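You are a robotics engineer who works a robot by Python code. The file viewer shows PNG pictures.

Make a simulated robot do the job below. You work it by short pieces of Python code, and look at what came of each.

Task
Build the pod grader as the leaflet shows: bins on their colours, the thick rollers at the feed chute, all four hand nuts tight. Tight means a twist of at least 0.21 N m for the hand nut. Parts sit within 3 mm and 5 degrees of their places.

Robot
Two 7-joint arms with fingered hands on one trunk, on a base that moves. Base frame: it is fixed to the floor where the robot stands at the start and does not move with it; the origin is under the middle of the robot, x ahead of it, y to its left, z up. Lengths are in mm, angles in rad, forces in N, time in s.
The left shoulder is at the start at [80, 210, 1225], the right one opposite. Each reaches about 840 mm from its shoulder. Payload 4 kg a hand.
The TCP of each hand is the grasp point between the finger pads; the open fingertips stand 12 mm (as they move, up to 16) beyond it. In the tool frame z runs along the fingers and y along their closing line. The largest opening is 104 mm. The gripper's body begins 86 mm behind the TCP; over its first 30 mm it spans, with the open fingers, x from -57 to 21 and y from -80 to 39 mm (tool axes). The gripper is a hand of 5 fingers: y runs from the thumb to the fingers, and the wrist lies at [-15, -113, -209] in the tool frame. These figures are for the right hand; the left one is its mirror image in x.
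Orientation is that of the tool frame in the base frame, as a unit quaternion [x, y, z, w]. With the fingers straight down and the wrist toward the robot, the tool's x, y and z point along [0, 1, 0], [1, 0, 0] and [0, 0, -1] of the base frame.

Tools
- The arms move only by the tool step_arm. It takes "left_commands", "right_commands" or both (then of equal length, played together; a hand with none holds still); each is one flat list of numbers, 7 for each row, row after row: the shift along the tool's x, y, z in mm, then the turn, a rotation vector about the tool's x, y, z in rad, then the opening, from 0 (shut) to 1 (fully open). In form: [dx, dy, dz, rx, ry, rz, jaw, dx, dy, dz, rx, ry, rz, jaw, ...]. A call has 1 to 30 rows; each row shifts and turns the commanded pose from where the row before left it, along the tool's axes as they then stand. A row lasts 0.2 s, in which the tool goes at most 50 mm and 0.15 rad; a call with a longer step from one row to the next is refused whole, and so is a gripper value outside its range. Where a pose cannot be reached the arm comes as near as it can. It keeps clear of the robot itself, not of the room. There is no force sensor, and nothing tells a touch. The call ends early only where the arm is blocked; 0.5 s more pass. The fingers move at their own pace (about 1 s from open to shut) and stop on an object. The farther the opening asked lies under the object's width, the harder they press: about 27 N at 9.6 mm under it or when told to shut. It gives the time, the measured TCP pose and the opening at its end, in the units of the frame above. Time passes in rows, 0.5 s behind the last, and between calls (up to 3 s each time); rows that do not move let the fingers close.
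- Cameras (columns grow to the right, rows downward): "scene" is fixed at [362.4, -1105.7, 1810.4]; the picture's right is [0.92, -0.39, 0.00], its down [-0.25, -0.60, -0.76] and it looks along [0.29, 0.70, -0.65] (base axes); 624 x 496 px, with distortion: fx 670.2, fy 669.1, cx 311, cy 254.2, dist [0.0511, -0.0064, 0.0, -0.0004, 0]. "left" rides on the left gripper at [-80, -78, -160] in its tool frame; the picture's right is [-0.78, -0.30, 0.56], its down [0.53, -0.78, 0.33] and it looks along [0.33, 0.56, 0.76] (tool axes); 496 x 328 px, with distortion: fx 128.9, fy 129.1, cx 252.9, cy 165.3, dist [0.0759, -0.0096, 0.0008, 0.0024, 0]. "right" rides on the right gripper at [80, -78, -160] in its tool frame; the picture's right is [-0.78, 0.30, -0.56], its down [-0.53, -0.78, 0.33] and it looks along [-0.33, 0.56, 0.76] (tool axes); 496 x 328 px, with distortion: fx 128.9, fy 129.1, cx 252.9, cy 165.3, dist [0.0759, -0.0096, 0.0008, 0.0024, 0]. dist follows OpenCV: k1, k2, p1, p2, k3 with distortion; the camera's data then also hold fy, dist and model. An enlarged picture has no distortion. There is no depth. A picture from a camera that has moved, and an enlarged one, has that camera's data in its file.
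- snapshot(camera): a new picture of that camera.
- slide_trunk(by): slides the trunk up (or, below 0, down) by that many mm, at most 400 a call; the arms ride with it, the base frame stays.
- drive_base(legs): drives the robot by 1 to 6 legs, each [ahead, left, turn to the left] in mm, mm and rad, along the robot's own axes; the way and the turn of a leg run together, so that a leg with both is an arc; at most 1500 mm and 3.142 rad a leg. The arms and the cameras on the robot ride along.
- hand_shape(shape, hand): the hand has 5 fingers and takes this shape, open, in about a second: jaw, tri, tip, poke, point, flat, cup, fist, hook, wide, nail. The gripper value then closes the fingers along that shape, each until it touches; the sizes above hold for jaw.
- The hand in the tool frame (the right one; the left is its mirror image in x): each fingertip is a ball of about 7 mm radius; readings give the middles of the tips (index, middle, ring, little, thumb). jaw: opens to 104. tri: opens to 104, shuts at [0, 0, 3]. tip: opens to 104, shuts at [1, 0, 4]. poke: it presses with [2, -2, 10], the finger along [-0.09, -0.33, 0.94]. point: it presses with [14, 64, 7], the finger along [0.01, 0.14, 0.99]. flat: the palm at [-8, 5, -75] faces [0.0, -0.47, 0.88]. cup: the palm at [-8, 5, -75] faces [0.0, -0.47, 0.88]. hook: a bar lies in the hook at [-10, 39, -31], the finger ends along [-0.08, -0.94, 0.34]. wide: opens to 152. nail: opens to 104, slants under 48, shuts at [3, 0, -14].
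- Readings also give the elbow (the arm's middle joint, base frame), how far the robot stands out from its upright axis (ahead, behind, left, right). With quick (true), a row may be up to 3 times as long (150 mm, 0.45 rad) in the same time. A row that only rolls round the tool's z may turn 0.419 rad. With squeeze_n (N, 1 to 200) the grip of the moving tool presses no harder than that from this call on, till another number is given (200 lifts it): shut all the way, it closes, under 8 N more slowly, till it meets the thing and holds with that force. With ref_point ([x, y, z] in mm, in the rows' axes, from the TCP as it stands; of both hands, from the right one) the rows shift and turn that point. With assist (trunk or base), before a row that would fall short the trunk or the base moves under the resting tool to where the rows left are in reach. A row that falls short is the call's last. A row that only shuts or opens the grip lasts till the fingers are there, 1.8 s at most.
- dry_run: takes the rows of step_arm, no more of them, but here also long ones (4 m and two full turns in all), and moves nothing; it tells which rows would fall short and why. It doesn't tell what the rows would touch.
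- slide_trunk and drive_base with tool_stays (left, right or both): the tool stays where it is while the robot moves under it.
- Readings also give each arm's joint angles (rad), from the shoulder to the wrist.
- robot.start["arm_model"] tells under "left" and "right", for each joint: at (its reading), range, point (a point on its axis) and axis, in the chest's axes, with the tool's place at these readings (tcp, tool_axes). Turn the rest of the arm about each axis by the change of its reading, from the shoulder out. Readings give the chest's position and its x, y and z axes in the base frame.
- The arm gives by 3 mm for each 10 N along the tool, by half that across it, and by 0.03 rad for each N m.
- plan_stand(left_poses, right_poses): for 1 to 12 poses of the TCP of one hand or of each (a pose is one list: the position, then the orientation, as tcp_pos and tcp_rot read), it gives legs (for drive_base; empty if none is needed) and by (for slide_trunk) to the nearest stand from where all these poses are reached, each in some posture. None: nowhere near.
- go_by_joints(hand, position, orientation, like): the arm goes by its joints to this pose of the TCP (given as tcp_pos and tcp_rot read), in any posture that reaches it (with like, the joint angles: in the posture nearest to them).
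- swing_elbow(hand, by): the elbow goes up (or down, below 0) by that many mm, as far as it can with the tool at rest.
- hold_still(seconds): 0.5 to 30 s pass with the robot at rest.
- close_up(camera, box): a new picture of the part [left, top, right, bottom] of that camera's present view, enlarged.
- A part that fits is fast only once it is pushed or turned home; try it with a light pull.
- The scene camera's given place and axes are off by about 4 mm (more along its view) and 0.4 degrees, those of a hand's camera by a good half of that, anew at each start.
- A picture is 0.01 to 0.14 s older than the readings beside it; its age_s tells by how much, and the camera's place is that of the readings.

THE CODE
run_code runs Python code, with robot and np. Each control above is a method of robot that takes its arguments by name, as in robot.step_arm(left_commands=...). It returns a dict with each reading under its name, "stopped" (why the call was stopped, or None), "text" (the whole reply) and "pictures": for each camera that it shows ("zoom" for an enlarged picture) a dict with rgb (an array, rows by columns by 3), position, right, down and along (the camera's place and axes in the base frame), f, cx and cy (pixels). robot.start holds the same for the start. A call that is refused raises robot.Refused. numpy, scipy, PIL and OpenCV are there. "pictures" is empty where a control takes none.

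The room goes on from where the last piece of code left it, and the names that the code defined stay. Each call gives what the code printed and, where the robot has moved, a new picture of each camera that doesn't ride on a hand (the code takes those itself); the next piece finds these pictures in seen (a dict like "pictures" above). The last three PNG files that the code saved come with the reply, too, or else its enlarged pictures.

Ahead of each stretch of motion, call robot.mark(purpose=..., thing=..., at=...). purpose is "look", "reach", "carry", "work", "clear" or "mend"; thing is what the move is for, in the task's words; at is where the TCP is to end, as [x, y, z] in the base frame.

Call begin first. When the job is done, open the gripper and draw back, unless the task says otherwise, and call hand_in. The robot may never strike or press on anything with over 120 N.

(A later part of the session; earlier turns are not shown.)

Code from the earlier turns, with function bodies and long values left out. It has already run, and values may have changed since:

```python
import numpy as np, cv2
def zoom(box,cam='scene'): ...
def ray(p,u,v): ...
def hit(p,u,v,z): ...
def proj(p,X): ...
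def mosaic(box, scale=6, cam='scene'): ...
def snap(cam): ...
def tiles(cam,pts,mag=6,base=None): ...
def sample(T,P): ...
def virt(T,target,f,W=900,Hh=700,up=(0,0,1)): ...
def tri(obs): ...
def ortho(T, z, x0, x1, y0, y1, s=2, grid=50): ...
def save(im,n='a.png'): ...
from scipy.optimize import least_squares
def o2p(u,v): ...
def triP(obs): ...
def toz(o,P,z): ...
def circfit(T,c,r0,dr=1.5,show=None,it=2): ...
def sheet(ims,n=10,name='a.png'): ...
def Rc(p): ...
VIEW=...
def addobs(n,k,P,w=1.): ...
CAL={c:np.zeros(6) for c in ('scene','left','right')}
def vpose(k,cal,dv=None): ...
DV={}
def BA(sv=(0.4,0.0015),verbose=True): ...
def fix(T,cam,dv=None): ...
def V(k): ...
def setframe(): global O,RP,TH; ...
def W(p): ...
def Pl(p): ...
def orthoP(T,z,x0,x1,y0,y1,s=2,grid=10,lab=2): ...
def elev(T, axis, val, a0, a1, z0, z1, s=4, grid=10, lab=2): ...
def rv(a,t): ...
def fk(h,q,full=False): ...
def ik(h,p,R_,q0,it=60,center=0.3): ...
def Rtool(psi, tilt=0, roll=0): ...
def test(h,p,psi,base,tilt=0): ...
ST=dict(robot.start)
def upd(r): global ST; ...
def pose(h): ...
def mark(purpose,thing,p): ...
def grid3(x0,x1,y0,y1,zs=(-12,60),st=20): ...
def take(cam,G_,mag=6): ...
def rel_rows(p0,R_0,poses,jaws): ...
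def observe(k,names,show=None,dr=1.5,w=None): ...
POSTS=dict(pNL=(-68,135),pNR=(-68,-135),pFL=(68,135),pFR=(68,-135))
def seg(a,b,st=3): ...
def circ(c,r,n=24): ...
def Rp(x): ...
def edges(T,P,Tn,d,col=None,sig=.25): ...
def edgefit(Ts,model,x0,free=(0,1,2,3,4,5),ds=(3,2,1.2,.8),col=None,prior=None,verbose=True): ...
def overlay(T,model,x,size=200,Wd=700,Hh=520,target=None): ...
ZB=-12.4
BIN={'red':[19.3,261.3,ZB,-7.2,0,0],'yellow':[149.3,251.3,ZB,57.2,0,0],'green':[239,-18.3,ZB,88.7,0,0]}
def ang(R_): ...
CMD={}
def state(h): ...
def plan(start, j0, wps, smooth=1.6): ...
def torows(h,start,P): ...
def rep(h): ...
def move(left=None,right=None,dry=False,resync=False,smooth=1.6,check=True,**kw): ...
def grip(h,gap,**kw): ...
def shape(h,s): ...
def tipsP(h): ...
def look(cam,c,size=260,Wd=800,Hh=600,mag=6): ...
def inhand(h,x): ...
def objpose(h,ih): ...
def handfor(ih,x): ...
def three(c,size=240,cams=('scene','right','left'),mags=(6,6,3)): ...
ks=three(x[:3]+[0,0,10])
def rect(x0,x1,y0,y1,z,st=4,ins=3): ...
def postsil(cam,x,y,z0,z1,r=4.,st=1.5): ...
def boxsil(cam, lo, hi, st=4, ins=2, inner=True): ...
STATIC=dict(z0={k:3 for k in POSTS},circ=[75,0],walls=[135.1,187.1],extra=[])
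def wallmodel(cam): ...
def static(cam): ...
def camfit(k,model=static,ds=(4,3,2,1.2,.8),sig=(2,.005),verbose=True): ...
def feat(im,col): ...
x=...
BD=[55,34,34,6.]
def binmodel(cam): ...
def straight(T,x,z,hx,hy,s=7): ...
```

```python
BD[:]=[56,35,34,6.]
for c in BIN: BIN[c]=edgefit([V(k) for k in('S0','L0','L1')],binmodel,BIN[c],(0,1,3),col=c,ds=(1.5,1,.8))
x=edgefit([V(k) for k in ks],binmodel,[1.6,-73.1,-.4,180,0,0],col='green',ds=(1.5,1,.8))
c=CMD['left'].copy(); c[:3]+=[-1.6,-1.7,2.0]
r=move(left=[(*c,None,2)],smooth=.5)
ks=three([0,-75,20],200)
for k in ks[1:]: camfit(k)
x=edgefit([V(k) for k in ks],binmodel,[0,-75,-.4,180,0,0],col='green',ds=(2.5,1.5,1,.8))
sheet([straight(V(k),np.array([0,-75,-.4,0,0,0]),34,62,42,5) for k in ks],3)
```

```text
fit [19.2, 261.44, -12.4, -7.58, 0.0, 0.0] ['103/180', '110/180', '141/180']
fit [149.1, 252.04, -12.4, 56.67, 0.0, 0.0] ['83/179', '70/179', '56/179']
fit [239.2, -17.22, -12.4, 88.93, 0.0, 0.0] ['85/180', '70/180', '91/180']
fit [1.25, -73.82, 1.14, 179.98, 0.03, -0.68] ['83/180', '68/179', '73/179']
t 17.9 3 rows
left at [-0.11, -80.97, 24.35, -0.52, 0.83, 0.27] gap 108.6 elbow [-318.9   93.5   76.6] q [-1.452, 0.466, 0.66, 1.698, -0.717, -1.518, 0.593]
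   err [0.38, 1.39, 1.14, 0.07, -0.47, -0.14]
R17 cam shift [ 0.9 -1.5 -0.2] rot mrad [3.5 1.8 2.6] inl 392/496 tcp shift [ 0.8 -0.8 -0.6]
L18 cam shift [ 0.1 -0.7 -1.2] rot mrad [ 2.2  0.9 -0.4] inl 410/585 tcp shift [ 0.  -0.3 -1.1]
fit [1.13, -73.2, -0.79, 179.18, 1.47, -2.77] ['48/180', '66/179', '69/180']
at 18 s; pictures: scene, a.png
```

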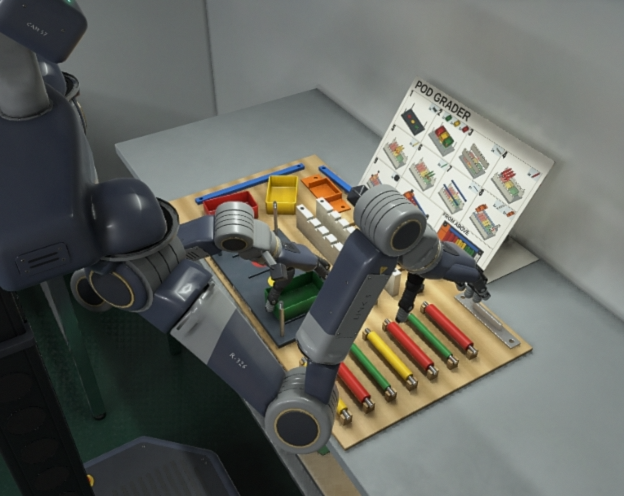

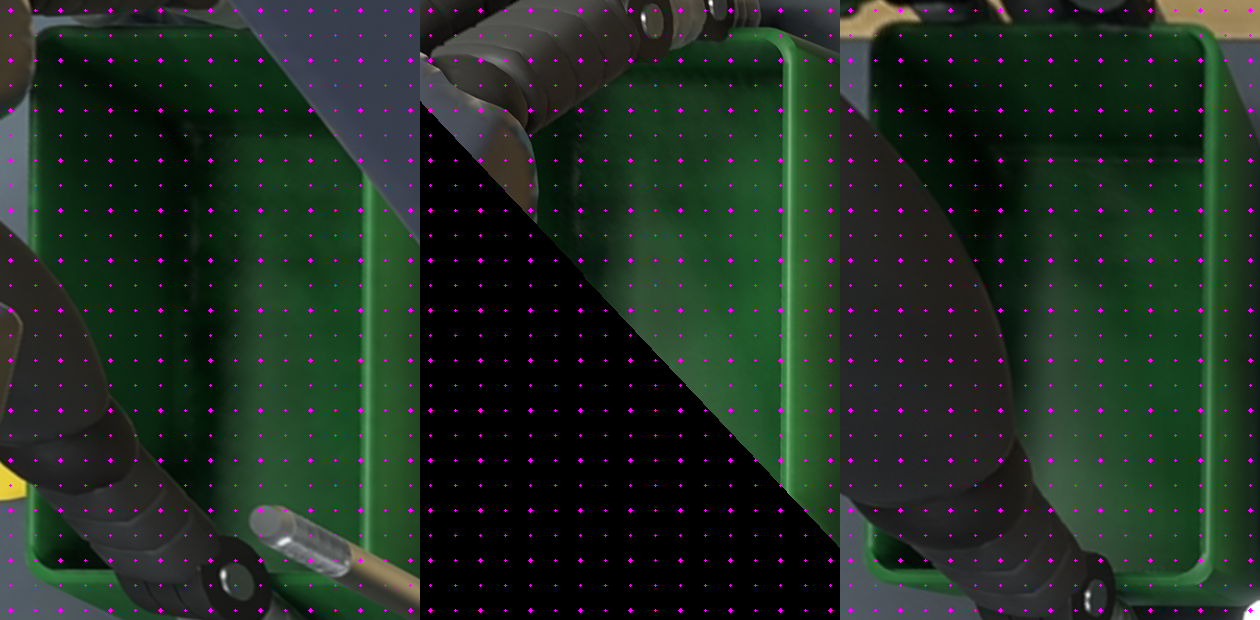

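```python
mark('clear','green bin',[0,-82,60])
grip('left',126)
b=BIN['yellow']; psi=b[3]; tx=Rtool(psi)[:,0]; gp=b[:3]-8*tx; gp[2]=10
mark('reach','yellow bin',gp)
s=state('left')
r=move(left=[(s[0],s[1],60,*s[3:],None,30),(s[0]+10,s[1]+30,120,5,0,0,128),(gp[0]-20,gp[1]-30,120,psi-5,0,0,128),(gp[0],gp[1],85,psi,0,0,128,40),(gp[0],gp[1],45,psi,0,0,128,25)],resync=True)
ks=[take('scene',grid3(-60,60,-120,-30,(0,34)))]; ks.append(take('right',grid3(-90,90,-155,0,(0,90))));camfit(ks[1])
x=edgefit([V(k) for k in ks],binmodel,[1,-74,-.4,180,0,0],col='green',ds=(2,1.5,1,.8))
kl,im=look('left',b[:3]+[0,0,20],220,mag=3)
print(tipsP('left'))
sheet([straight(V(k),np.array([0,-75,-.4,0,0,0]),34,62,42,5) for k in ks]+[im],3)
```

```text
left at [-1.97, -81.91, 22.55, -0.6, 0.84, 0.43] gap 127.5 elbow [-322.1   94.1   75.5] q [-1.456, 0.454, 0.66, 1.702, -0.714, -1.515, 0.6]
   err [-1.48, 0.45, -0.66, -0.01, -0.46, 0.02]
   tips [[-6.7, 69.3, -4.1], [11.2, 69.7, -2.9], [26.4, 71.3, -6.1], [42.5, 62.1, -23.4], [0.4, -71.4, -5.1]]
t 22.4 14 rows
left at [156.42, 248.74, 44.85, 56.44, 0.14, -0.09] gap 128.1 elbow [-179.7   77.5  123.9] q [-0.693, 0.757, 0.867, 1.487, -1.009, -1.449, 0.656]
   err [0.64, 1.09, -0.15, -0.24, 0.14, -0.09]
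R20 cam shift [ 1.5 -1.6 -0.9] rot mrad [ 1.6 -0.5  3.8] inl 401/512 tcp shift [ 1.9 -1.1 -1. ]
fit [0.24, -75.02, 0.67, 178.49, 1.78, 2.44] ['108/180', '80/180']
[[201.4 303.7  48.4]
 [186.8 313.5  48. ]
 [174.4 323.3  52.1]
 [157.  324.9  68.8]
 [116.5 189.1  50.7]]
at 22 s; pictures: scene
```

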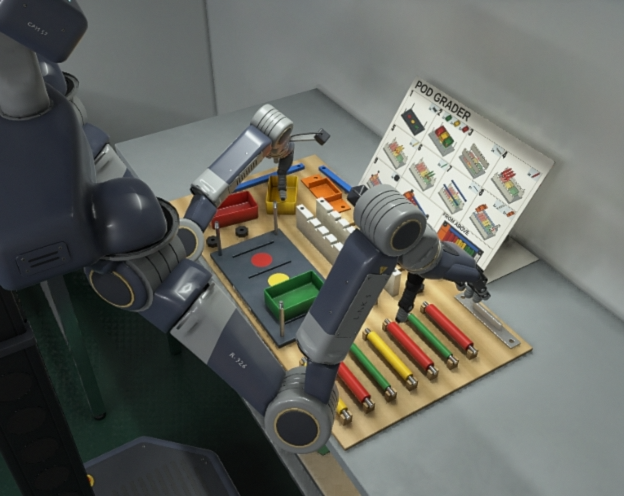

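```python
ka,a=look('scene',[-60,135,120],400,700,600)
sheet([np.hstack([straight(V(k),np.array([0,-75,-.4,0,0,0]),34,62,42,5) for k in ks]),im,a],2)
def armpts(h):
    q=np.array(ST[h+'_joint angles']); p,R_,ps,axs=fk(h,q,True)
    C=np.array(ST['chest axes']).T; c=np.array(ST['chest position'])
    return Pl(ps@C.T+c),Pl(C@p+c)
print(armpts('left'),pose('left')[0])
```

```text
(array([[-323.4,  215.2,  421.9],
       [-323.4,  215.2,  351.9],
       [-275.8,  175.9,  286.5],
       [-181.6,   78.2,  124.9],
       [-105.3,  111.3,  176.8],
       [  76.1,  162.3,  254.8],
       [  99.8,  197.4,  199.1]]), array([152.7, 248.8,  46.1])) [156.4 248.7  44.9]
at 22 s; pictures: a.png
```

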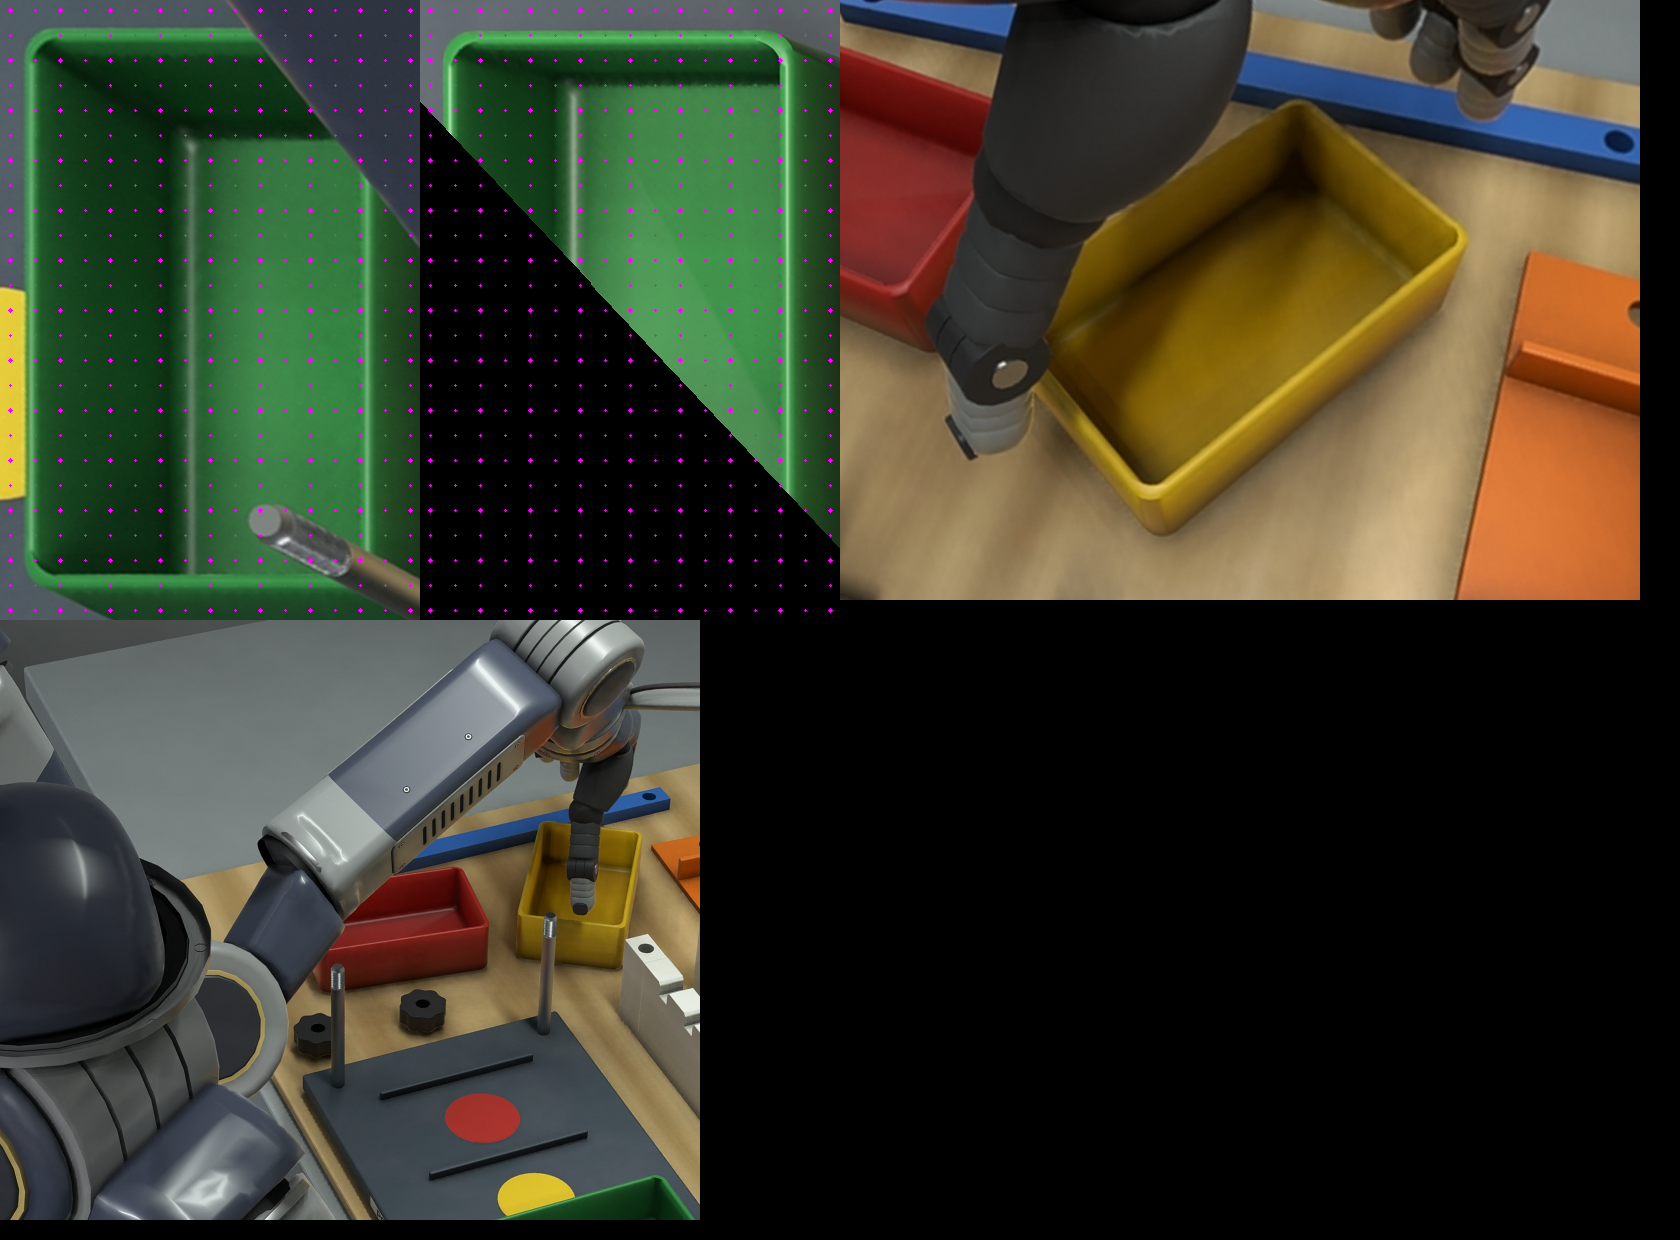

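```python
STATIC['circ']=[75]
r=move(left=[(*gp,psi,0,0,128,18)],resync=True)
grip('left',104)
s=state('left'); IH=inhand('left',[b[0],b[1],ZB,b[3],0,0]); print(IH[0])
g=handfor(IH,[0,0,-.4,0,0,0]); print(g)
mark('carry','yellow bin',g[:3])
r=move(left=[(s[0],s[1],30,*s[3:],None,12),(s[0],s[1],120,*s[3:],None,40),(s[0]-25,s[1]-35,135,s[3]-8,0,0,None),(g[0]+5,g[1]+20,135,*g[3:],None),(g[0],g[1],110,*g[3:],None,35),(g[0],g[1],g[2]+42,*g[3:],None,25)],resync=True)
x=objpose('left',IH);print(x,ST['left_fingertips'])
ks=three(x[:3]+[0,0,0],300)
for k in ks[1:]: camfit(k)
x=edgefit([V(k) for k in ks],binmodel,x,col='yellow',ds=(4,3,2,1.2,.8))
sheet([overlay(V(k),binmodel,x,200,target=x[:3]+[0,0,17]) for k in ks],2)
```

```text
t 23.6 4 rows
left at [156.22, 248.06, 10.95, 57.13, 0.14, -0.09] gap 128.1 elbow [-189.8   88.6  113.4] q [-0.702, 0.698, 0.885, 1.436, -0.984, -1.389, 0.735]
   err [0.44, 0.42, 0.95, 0.46, 0.14, -0.09]
left at [157.34, 246.07, 10.85, 57.02, 0.14, -0.09] gap 112.3 elbow [-189.8   88.6  113.4] q [-0.702, 0.698, 0.885, 1.436, -0.983, -1.389, 0.735]
   err [1.56, -1.57, 0.85, 0.35, 0.14, -0.09]
   tips [[-5.7, 64.0, 0.2], [10.7, 63.2, 1.1], [27.3, 62.5, -0.8], [42.8, 55.7, -18.5], [-1.6, -59.4, 0.6]]
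[10.2  0.5 23.2]
[ -0.5 -10.2  22.9   0.3   0.1  -0.1]
t 29.3 16 rows
left at [-2.9, -7.98, 64.75, 0.13, -0.02, -0.32] gap 111.7 elbow [-314.6  107.5   71.8] q [-1.395, 0.412, 0.717, 1.962, -0.635, -1.66, 0.387]
   err [-2.45, 2.18, -0.1, -0.22, -0.16, -0.24]
[-2.5  2.1 41.5 -0.2  0.2 -0.2] [[-6.7, 63.2, 0.0], [10.6, 62.1, 2.5], [27.2, 59.9, -0.5], [42.8, 55.7, -18.5], [0.1, -63.0, 0.3]]
R24 cam shift [ 1.7 -1.4 -0.8] rot mrad [ 1.4 -0.3  4. ] inl 418/527 tcp shift [ 2.1 -0.9 -0.9]
L25 cam shift [-0.1 -1.6 -0.3] rot mrad [ 2.4 -3.9 -1.1] inl 633/825 tcp shift [ 0.6 -1.3  0.1]
fit [-1.99, 1.44, 39.57, 0.33, 1.55, 2.29] ['125/179', '7/180', '120/179']
at 29 s; pictures: scene, a.png
```

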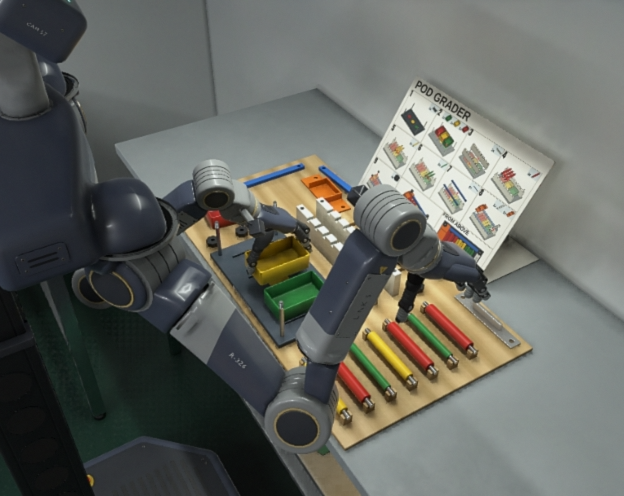

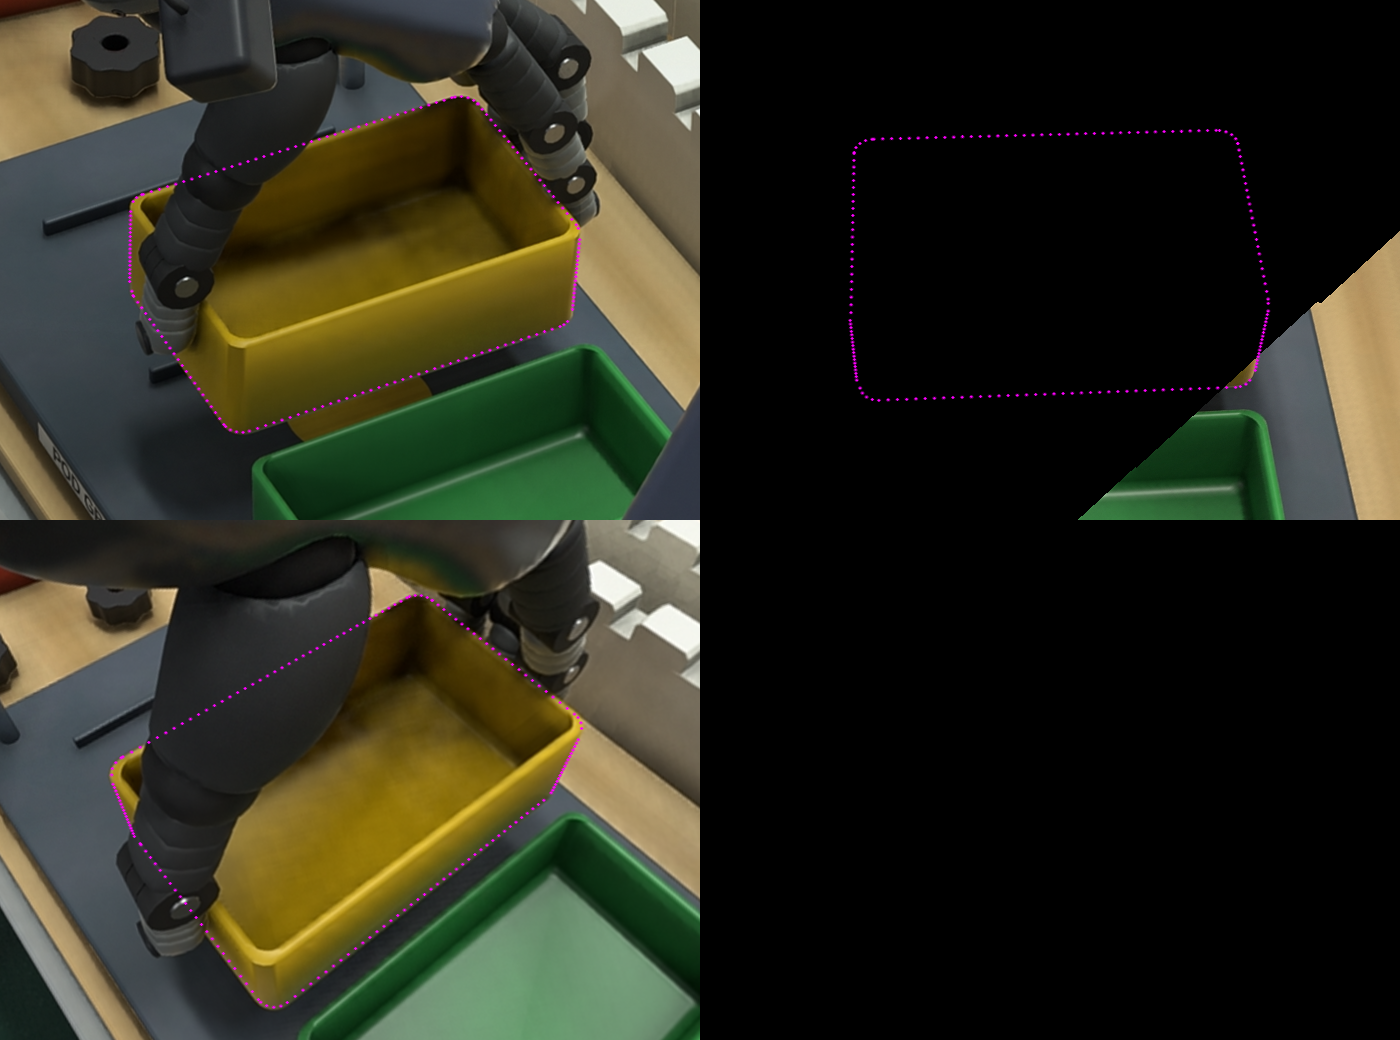

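```python
xg=edgefit([V(k) for k in ks],binmodel,[.4,-73.2,-.4,180,0,0],col='green',ds=(2,1.2,.8))
xg=edgefit([V(k) for k in ks],binmodel,[.4,-73.2,-.4,180,0,0],(0,1,3),col='green',ds=(2,1.2,.8))
IH=inhand('left',x); g=handfor(IH,[0,0.2,-.6,0,0,0]); print(g)
r=move(left=[(g[0],g[1],g[2]+35,*g[3:],None,6),(g[0],g[1],g[2]+8,*g[3:],None,14),(*g,None,5)],resync=True)
ks=three([0,-30,15],300,('scene','left'),(6,3))
camfit(ks[1])
x=edgefit([V(k) for k in ks],binmodel,[0,0,-.4,0,0,0],col='yellow',ds=(3,2,1.2,.8))
sheet([straight(V(k),np.array([0,-37.5,-.4,0,0,0]),34,62,80,5) for k in ks],3)
```

```text
fit [0.66, -74.13, 0.3, 178.99, 2.26, 1.72] ['97/180', '71/180', '129/179']
fit [-0.12, -73.2, -0.4, 179.85, 0.0, 0.0] ['76/180', '72/179', '109/180']
[-1.6 -8.2 24.9 -0.1  1.5 -2.6]
t 31.0 6 rows
left at [-2.04, -8.31, 25.65, -0.23, 1.77, -2.56] gap 111.8 elbow [-326.5  154.2   56.9] q [-1.435, 0.255, 0.744, 1.939, -0.529, -1.517, 0.525]
   err [-0.39, -0.1, 0.75, -0.09, 0.23, 0.04]
L27 cam shift [-0.4 -2.4 -1.4] rot mrad [-0.5 -5.6  1. ] inl 620/810 tcp shift [ 0.5 -2.5 -1. ]
fit [1.43, 3.91, -4.12, -0.77, -1.03, 5.94] ['93/178', '76/180']
at 31 s; pictures: scene, a.png
```

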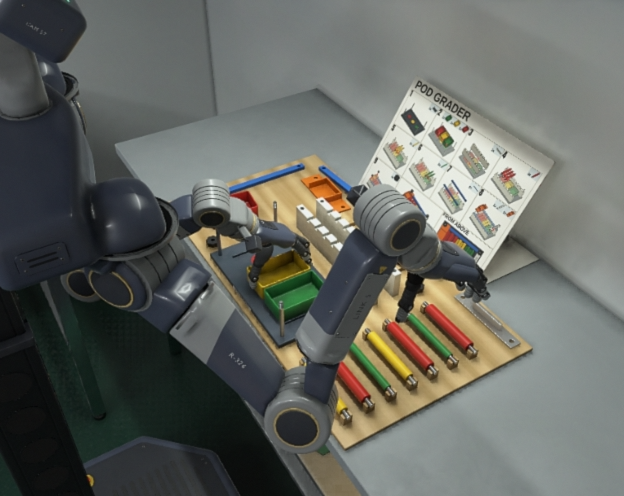

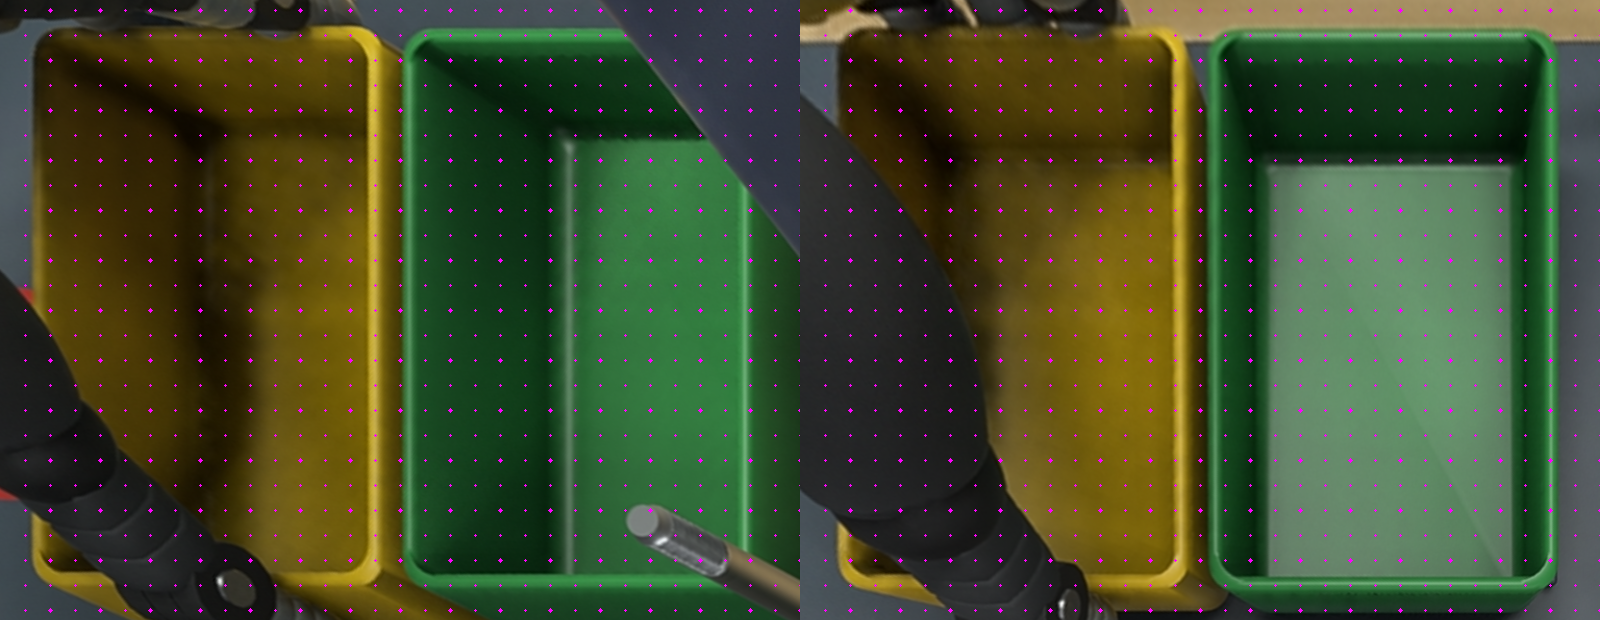

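```python
REG=['L1','R2','L0','R0','R14','L15','R17','L18','R20','R24','L25','L27']
mark('clear','yellow bin',[-2,-8,60])
grip('left',126)
CMD['left'][:3]+=[0,-.8,0]
b=BIN['red']; psi=b[3]; tx=Rtool(psi)[:,0]; gp=b[:3]-10*tx; gp[2]=11
mark('reach','red bin',gp)
s=CMD['left']
r=move(left=[(s[0],s[1],60,*s[3:],None,30),(s[0],s[1]+25,120,0,0,0,128),(gp[0],gp[1]-20,120,psi,0,0,128),(gp[0],gp[1],90,psi,0,0,128,40),(gp[0],gp[1],40,psi,0,0,128,30),(*gp,psi,0,0,128,16)])
kl=look('left',b[:3]+[0,0,20],300,100,100,3)[0]
x=edgefit([V(kl)],binmodel,b,(0,1,3),col='red')
print(tipsP('left'))
ks=[take('scene',grid3(-60,60,-120,40,(0,34)))]
sheet([overlay(V(kl),binmodel,b,200,target=b[:3]+[0,0,17]),straight(V(ks[0]),np.array([0,-37.5,0,0,0,0]),35,62,80,5)],2)
```

```text
left at [-0.63, -9.73, 24.85, -0.23, 1.78, -2.4] gap 125.8 elbow [-326.9  153.    56.7] q [-1.436, 0.25, 0.744, 1.937, -0.529, -1.513, 0.531]
   err [1.02, -1.52, -0.05, -0.09, 0.25, 0.2]
   tips [[-6.3, 68.7, -3.7], [11.2, 69.9, -3.2], [27.4, 71.1, -6.0], [44.1, 67.9, -26.0], [-0.1, -70.1, -4.2]]
t 35.6 14 rows
left at [17.63, 251.4, 10.95, -7.41, -0.08, -0.08] gap 128.8 elbow [-324.3  178.8   55. ] q [-0.983, 0.108, 1.328, 2.07, 0.194, -1.52, -0.457]
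   err [-0.25, -0.13, -0.05, 0.17, -0.08, -0.08]
fit [17.5, 260.99, -12.4, -7.65, 0.0, 0.0] ['91/180']
[[ 86.5 236.6  15.8]
 [ 89.8 252.6  14.9]
 [ 92.8 269.7  17.6]
 [ 90.2 286.5  39.1]
 [-53.5 259.4  16.4]]
at 36 s; pictures: scene, a.png
```

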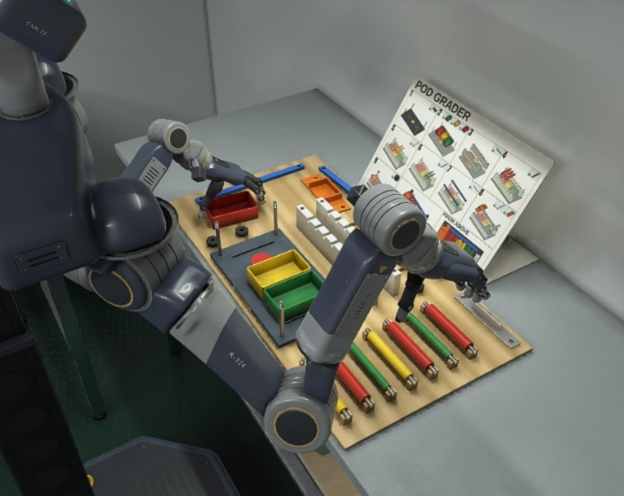

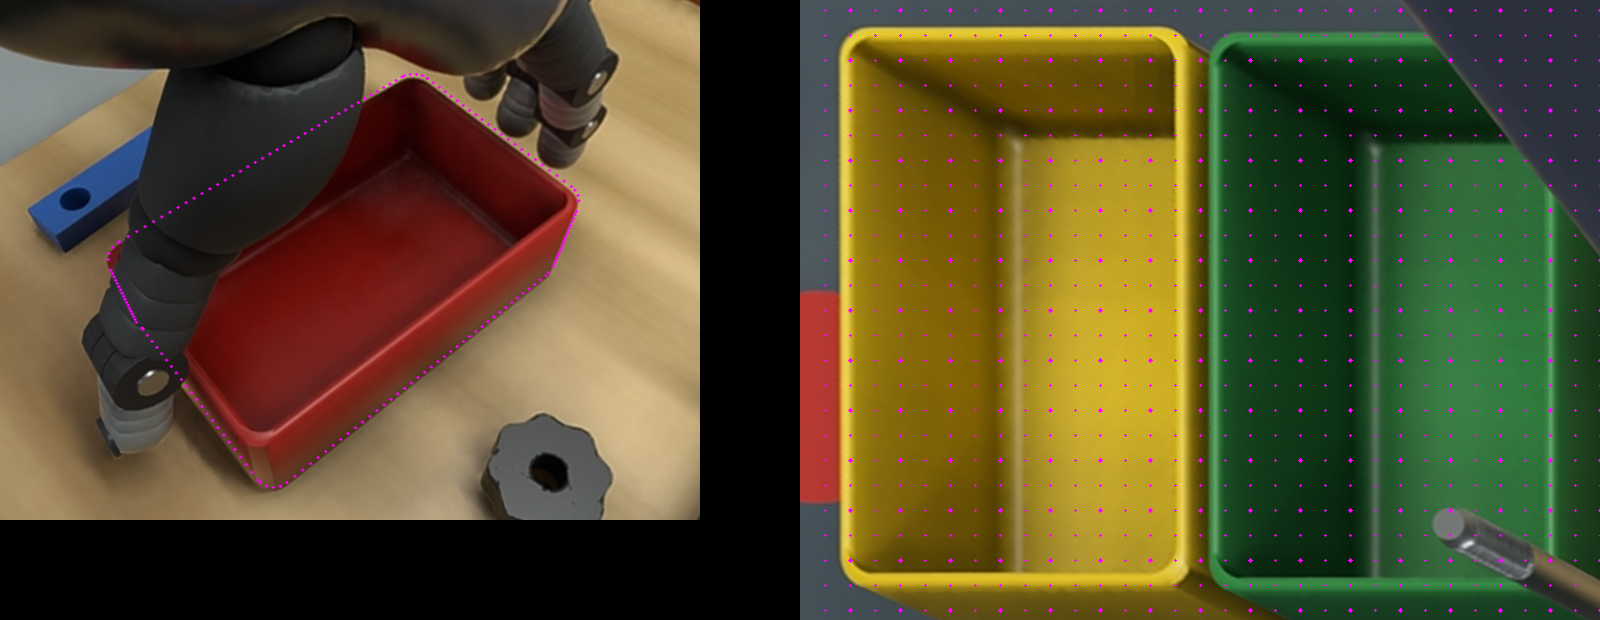

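```python
grip('left',104)
s=CMD['left'].copy(); IH=inhand('left',[b[0],b[1],ZB-1.5,b[3],0,0]); print(IH[0])
g=handfor(IH,[0,75,-.4,0,0,0]); print(g)
mark('carry','red bin',g[:3])
r=move(left=[(s[0],s[1],30,*s[3:],None,12),(s[0],s[1],135,*s[3:],None,40),(g[0],g[1],135,*g[3:],None,40),(g[0],g[1],g[2]+42,*g[3:],None,30)])
x=objpose('left',IH);print(x,ST['left_fingertips'])
STATIC['circ']=[]
ks=three(x[:3]+[0,-10,0],320,('scene','left'),(6,3))
camfit(ks[1]);REG.append(ks[1])
x=edgefit([V(k) for k in ks],binmodel,x,col='red',ds=(4,3,2,1.2,.8),prior=[5,5,3,3,2,2])
sheet([overlay(V(k),binmodel,x,200,target=x[:3]+[0,0,17]) for k in ks],2)
```

```text
left at [17.44, 251.52, 11.35, -7.41, -0.16, 0.0] gap 114.6 elbow [-321.8  177.7   52.9] q [-0.981, 0.112, 1.326, 2.072, 0.19, -1.522, -0.461]
   err [-0.44, -0.0, 0.35, 0.17, -0.16, 0.0]
   tips [[-6.3, 63.2, -0.2], [11.2, 62.2, 1.4], [27.5, 62.1, -1.3], [42.7, 56.5, -18.9], [-0.9, -59.4, 1.4]]
[10.1  0.5 25.3]
[-0.4 64.9 24.9  0.2 -0.2  0. ]
t 39.8 13 rows
left at [1.01, 65.23, 65.45, 0.05, -0.01, -0.16] gap 101.7 elbow [-316.6  143.2   60.7] q [-1.29, 0.283, 0.799, 2.124, -0.464, -1.681, 0.243]
   err [1.44, 0.29, -1.4, -0.11, 0.15, -0.16]
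[ 1.5 75.2 40.2 -0.1 -0.2 -0.2] [[-6.3, 63.2, -0.2], [11.2, 62.8, 2.4], [27.5, 62.1, -1.3], [42.7, 56.5, -18.9], [-2.0, -60.0, 1.7]]
L31 cam shift [-0.9 -1.8 -0.6] rot mrad [-0.3 -2.2  1.9] inl 642/817 tcp shift [-0.7 -1.7 -0.5]
fit [1.14, 72.07, 42.78, 1.23, 0.1, 1.54] ['123/178', '56/179']
at 40 s; pictures: scene, a.png
```

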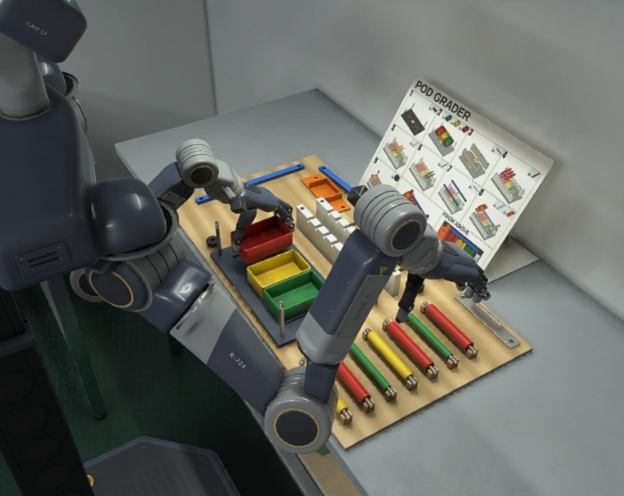

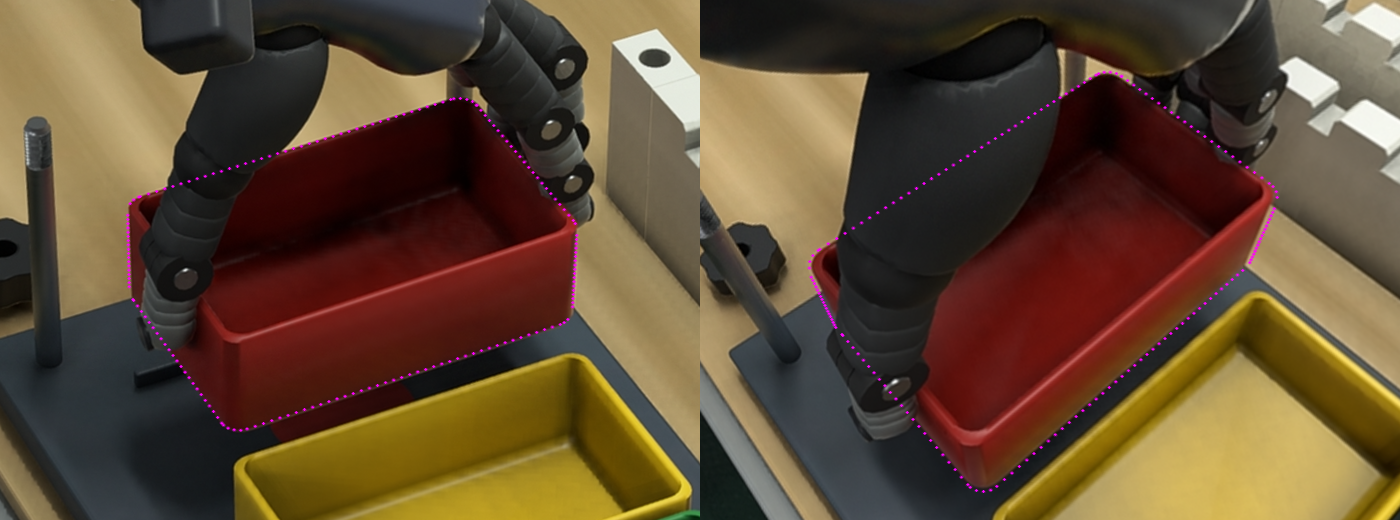

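```python
def score(Ts,model,x,col=None):
    sc=0
    for T in Ts:
        M=model((Pl(T[0]['position'])-x[:3])@Rp(x)) if callable(model) else model
        P=W(M[:,:3]@Rp(x).T+x[:3]); Q,n,w=edges(T,P,M[:,3:]@Rp(x).T@RP.T,.8,col)
        sc+=(w*np.exp(-(((P-Q)*n).sum(1)/.35)**2)).sum()
    return sc
def multifit(Ts,model,x0,n=6,sp=(1.5,1.5,1.5,.5,.5,.5),**kw):
    rng=np.random.default_rng(0); res=[]; free=list(kw.get('free',range(6)))
    for i in range(n):
        d=np.zeros(6); d[free]=(rng.normal(size=6)*sp)[free]*(i>0)
        x=edgefit(Ts,model,np.array(x0)+d,verbose=False,**kw); res.append((score(Ts,model,x,kw.get('col')),x))
    res.sort(key=lambda a:-a[0])
    for s,x in res[:3]: print('  %.0f'%s,np.round(x,2).tolist())
    return res[0][1]
x0=objpose('left',IH)+[-.7,-1.7,.5,0,0,0]
for dims in ([56,35,34,6],[55.7,34.7,34,6],[55.7,34.7,35,6]):
    BD[:]=dims; print(dims); x=multifit([V(k) for k in ks],binmodel,x0,col='red',ds=(2.5,1.5,1,.8))
sheet([overlay(V(k),binmodel,x,170,target=x[:3]+[0,0,17]) for k in ks],2)
```

```text
[56, 35, 34, 6]
  202 [2.74, 73.75, 39.96, 0.71, -0.45, -0.49]
  201 [2.75, 73.76, 39.95, 0.74, -0.43, -0.48]
  189 [2.43, 73.97, 41.06, 1.36, 0.18, 1.71]
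[55.7, 34.7, 34, 6]
  214 [2.31, 73.49, 40.41, 0.93, -0.29, 0.32]
  212 [2.32, 73.5, 40.41, 0.92, -0.31, 0.33]
  185 [1.52, 71.74, 41.96, 0.92, -0.26, 0.1]
[55.7, 34.7, 35, 6]
  211 [2.16, 73.6, 40.73, 1.12, -0.05, 1.06]
  210 [2.15, 73.59, 40.74, 1.12, -0.04, 1.06]
  190 [1.76, 71.85, 41.0, 1.2, -0.02, -1.28]
at 40 s; pictures: a.png
```

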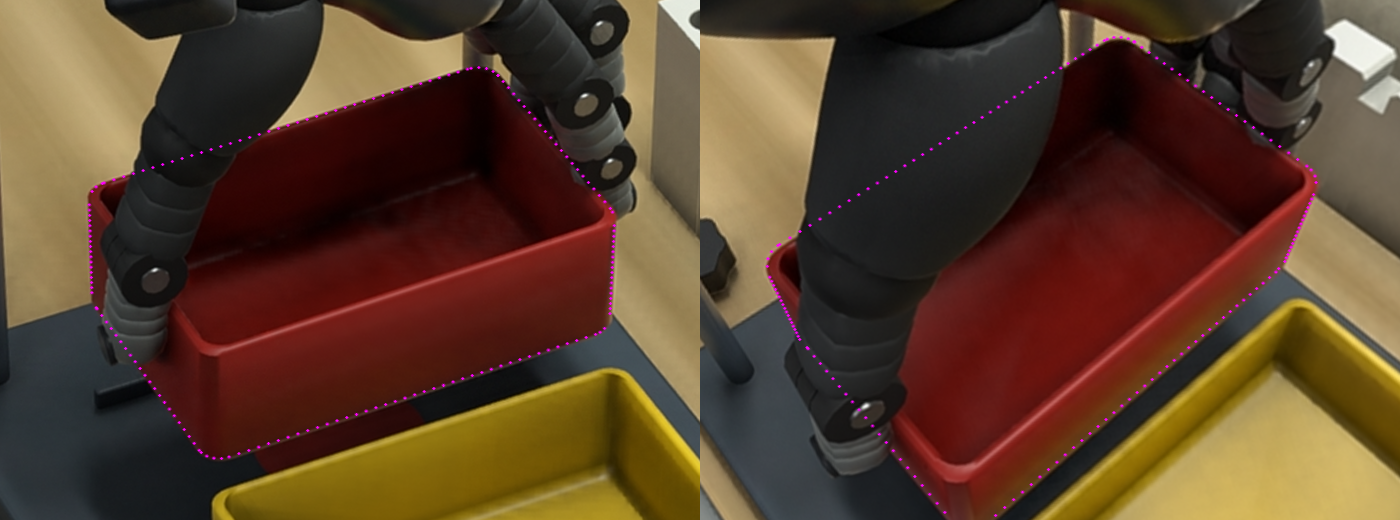

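```python
BD[:]=[55.7,34.7,34.5,6]
x=np.array([2.3,73.5,40.5,1,-.2,.5])
IH=inhand('left',x); g=handfor(IH,[0,75,-.6,0,0,0]); print(g)
r=move(left=[(g[0],g[1],g[2]+35,*g[3:],None,6),(g[0],g[1],g[2]+8,*g[3:],None,14),(*g,None,5)],resync=True)
ks=three([0,40,15],320,('scene','left'),(6,3))
camfit(ks[1]);REG.append(ks[1])
sheet([straight(V(k),np.array([0,37.5,0,0,0,0]),34.5,62,80,5) for k in ks],3)
```

```text
[-1.3 67.  24.4 -0.9 -0.2 -0.7]
t 41.7 7 rows
left at [-1.88, 64.85, 27.95, -0.84, -0.18, -0.31] gap 110.0 elbow [-329.8  185.    55.4] q [-1.325, 0.131, 0.81, 2.08, -0.365, -1.569, 0.361]
   err [-0.53, -2.13, 3.52, 0.11, 0.02, 0.35]
L33 cam shift [-0.7 -1.1 -1. ] rot mrad [-0.2 -1.8  1.2] inl 588/761 tcp shift [-0.5 -1.  -0.8]
at 42 s; pictures: scene, a.png
```

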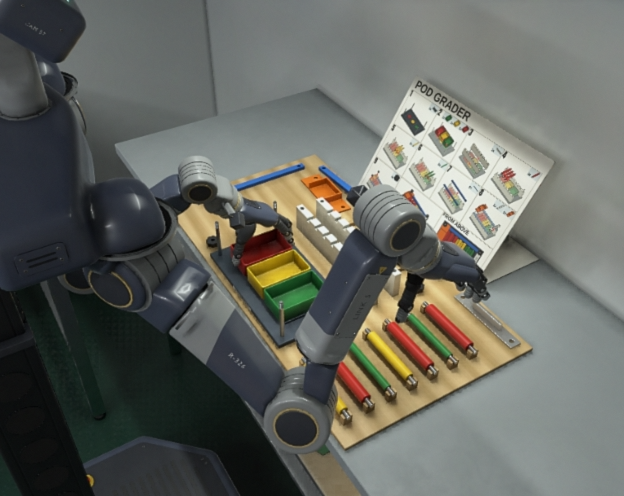

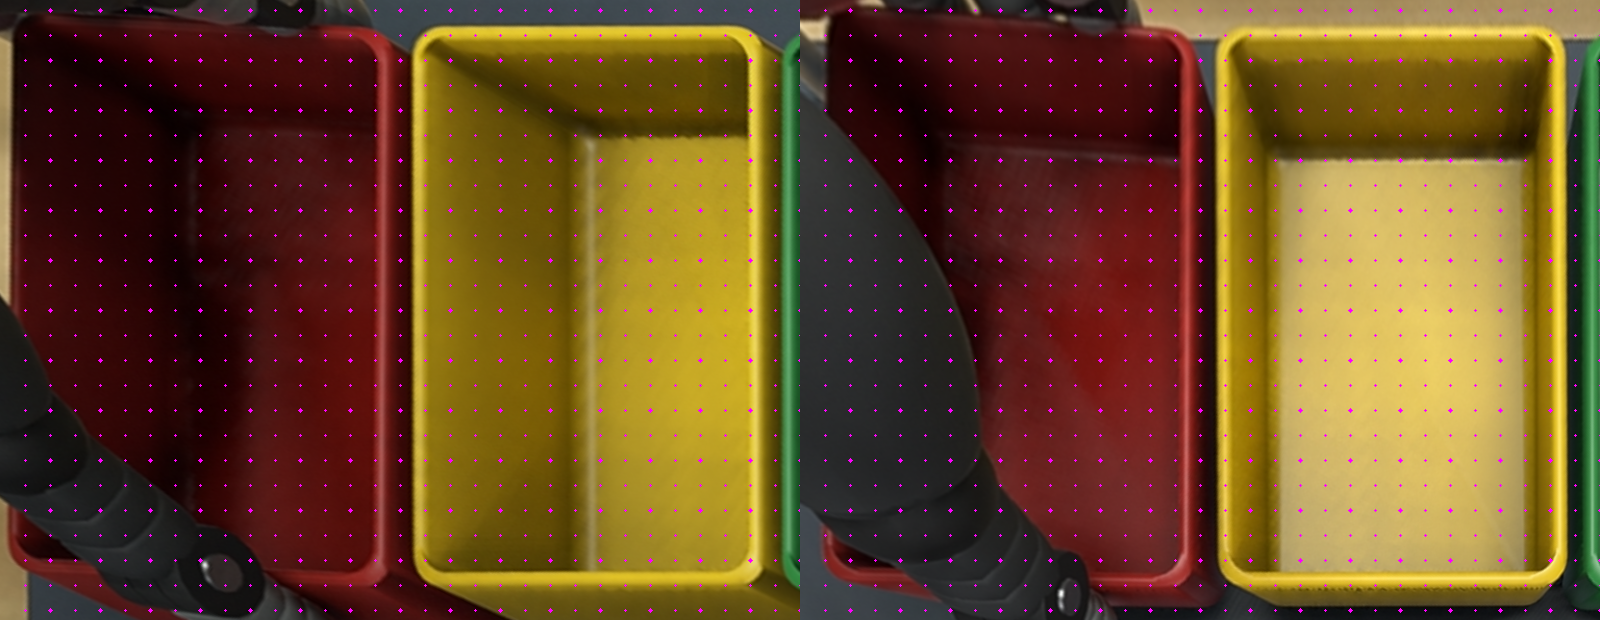

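```python
def binmodel2(cam):
    M=binmodel(cam); M=M[~((M[:,2]<20)&(M[:,1]<-28))]
    a,b_,h,r=BD
    return np.vstack([M,seg([-a+7,-b_+2.3,h-.2],[a-7,-b_+2.3,h-.2],2.5),seg([-a+2.3,-b_+7,h-.2],[-a+2.3,b_-7,h-.2],2.5)])
xy=multifit([V(k) for k in ks],binmodel2,[0,0,0,0,0,0],col='yellow',ds=(2,1.5,1,.8),n=3,sp=(.7,.7,.7,.3,.3,.3))
x=multifit([V(k) for k in ks],binmodel2,[0,76,2.2,0,0,4],col='red',ds=(2.5,1.5,1,.8))
sheet([overlay(V(k),binmodel2,x,170,800,600,target=x[:3]+[0,0,17]) for k in ks]+[orthoP(V('L1'),2.5,30,60,95,125,20,5,1),elev(V('R0'),'x',-50,20,55,-10,15,20,5,1)],2)
```

```text
243 [-0.26, -0.49, -0.66, -0.62, -0.7, -0.97]
  241 [0.06, 1.42, -0.44, 0.93, 1.31, 1.0]
  236 [-0.86, 0.27, 0.64, 0.79, 1.19, 0.94]
  174 [-0.34, 76.55, 2.89, -0.06, 0.46, 5.63]
  174 [-0.32, 76.55, 2.89, -0.07, 0.45, 5.63]
  174 [-0.33, 76.53, 2.89, -0.06, 0.46, 5.61]
at 42 s; pictures: a.png
```

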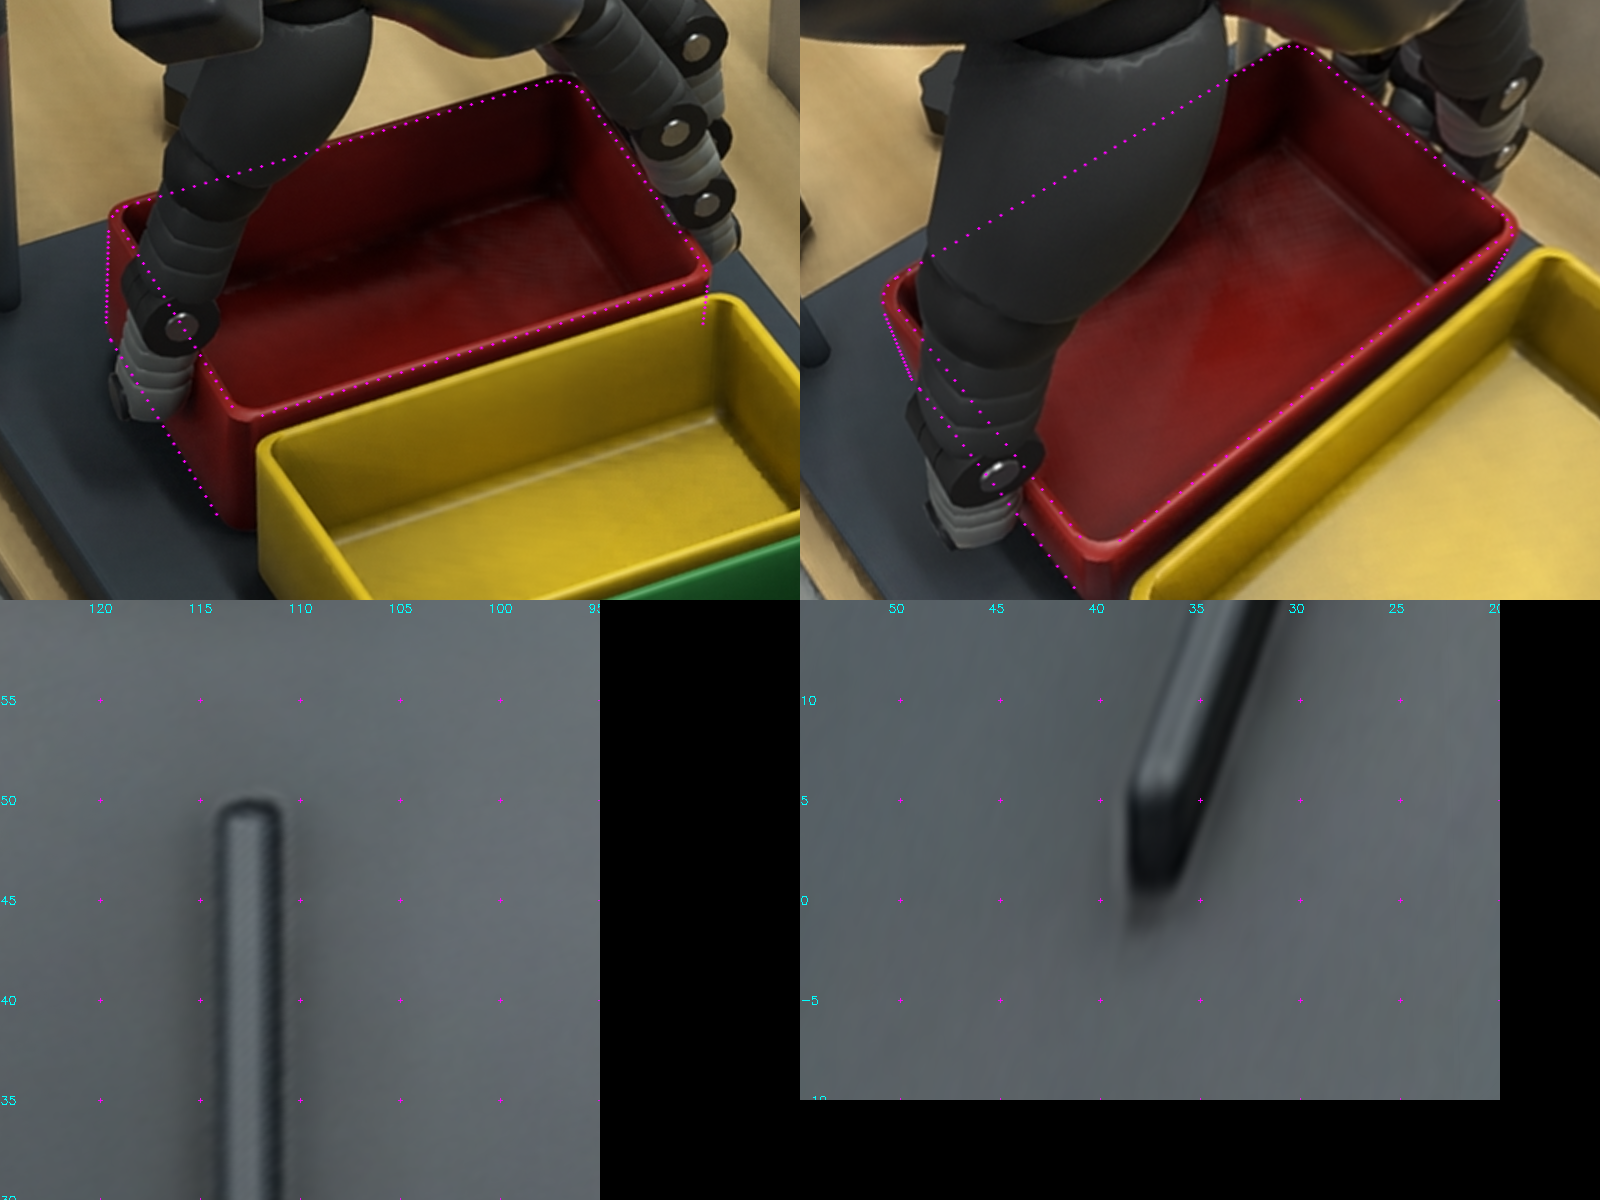

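```python
mark('mend','red bin',[-1.3,64.5,24.5])
c=CMD['left'].copy()
r=move(left=[(c[0],c[1]-1,c[2]+3,*c[3:],None,3),(c[0],c[1]-2.6,c[2]+3,*c[3:],None,2),(c[0],c[1]-2.6,c[2],*c[3:],None,2)],smooth=.5)
ks=three([0,40,15],320,('scene','left'),(6,3))
camfit(ks[1]);REG.append(ks[1])
x=multifit([V(k) for k in ks],binmodel2,[0,75,1,0,0,1],col='red',ds=(2.5,1.5,1,.8))
sheet([straight(V(k),np.array([0,37.5,0,0,0,0]),34.5,62,80,5) for k in ks],3)
```

```text
t 43.0 4 rows
left at [-3.04, 63.81, 29.75, -0.84, -0.27, -0.39] gap 101.3 elbow [-329.8  187.6   53.3] q [-1.325, 0.136, 0.806, 2.079, -0.368, -1.573, 0.365]
   err [-1.69, -0.57, 5.32, 0.11, -0.07, 0.28]
L35 cam shift [-0.1 -0.9 -0.9] rot mrad [-1.  -4.1  4.3] inl 614/764 tcp shift [ 0.3 -0.7 -0.7]
  171 [0.25, 76.7, 2.15, -0.04, 0.49, 4.0]
  163 [-1.31, 74.32, 4.34, 0.46, 0.82, 3.84]
  163 [-1.3, 74.31, 4.33, 0.46, 0.81, 3.84]
at 43 s; pictures: scene, a.png
```

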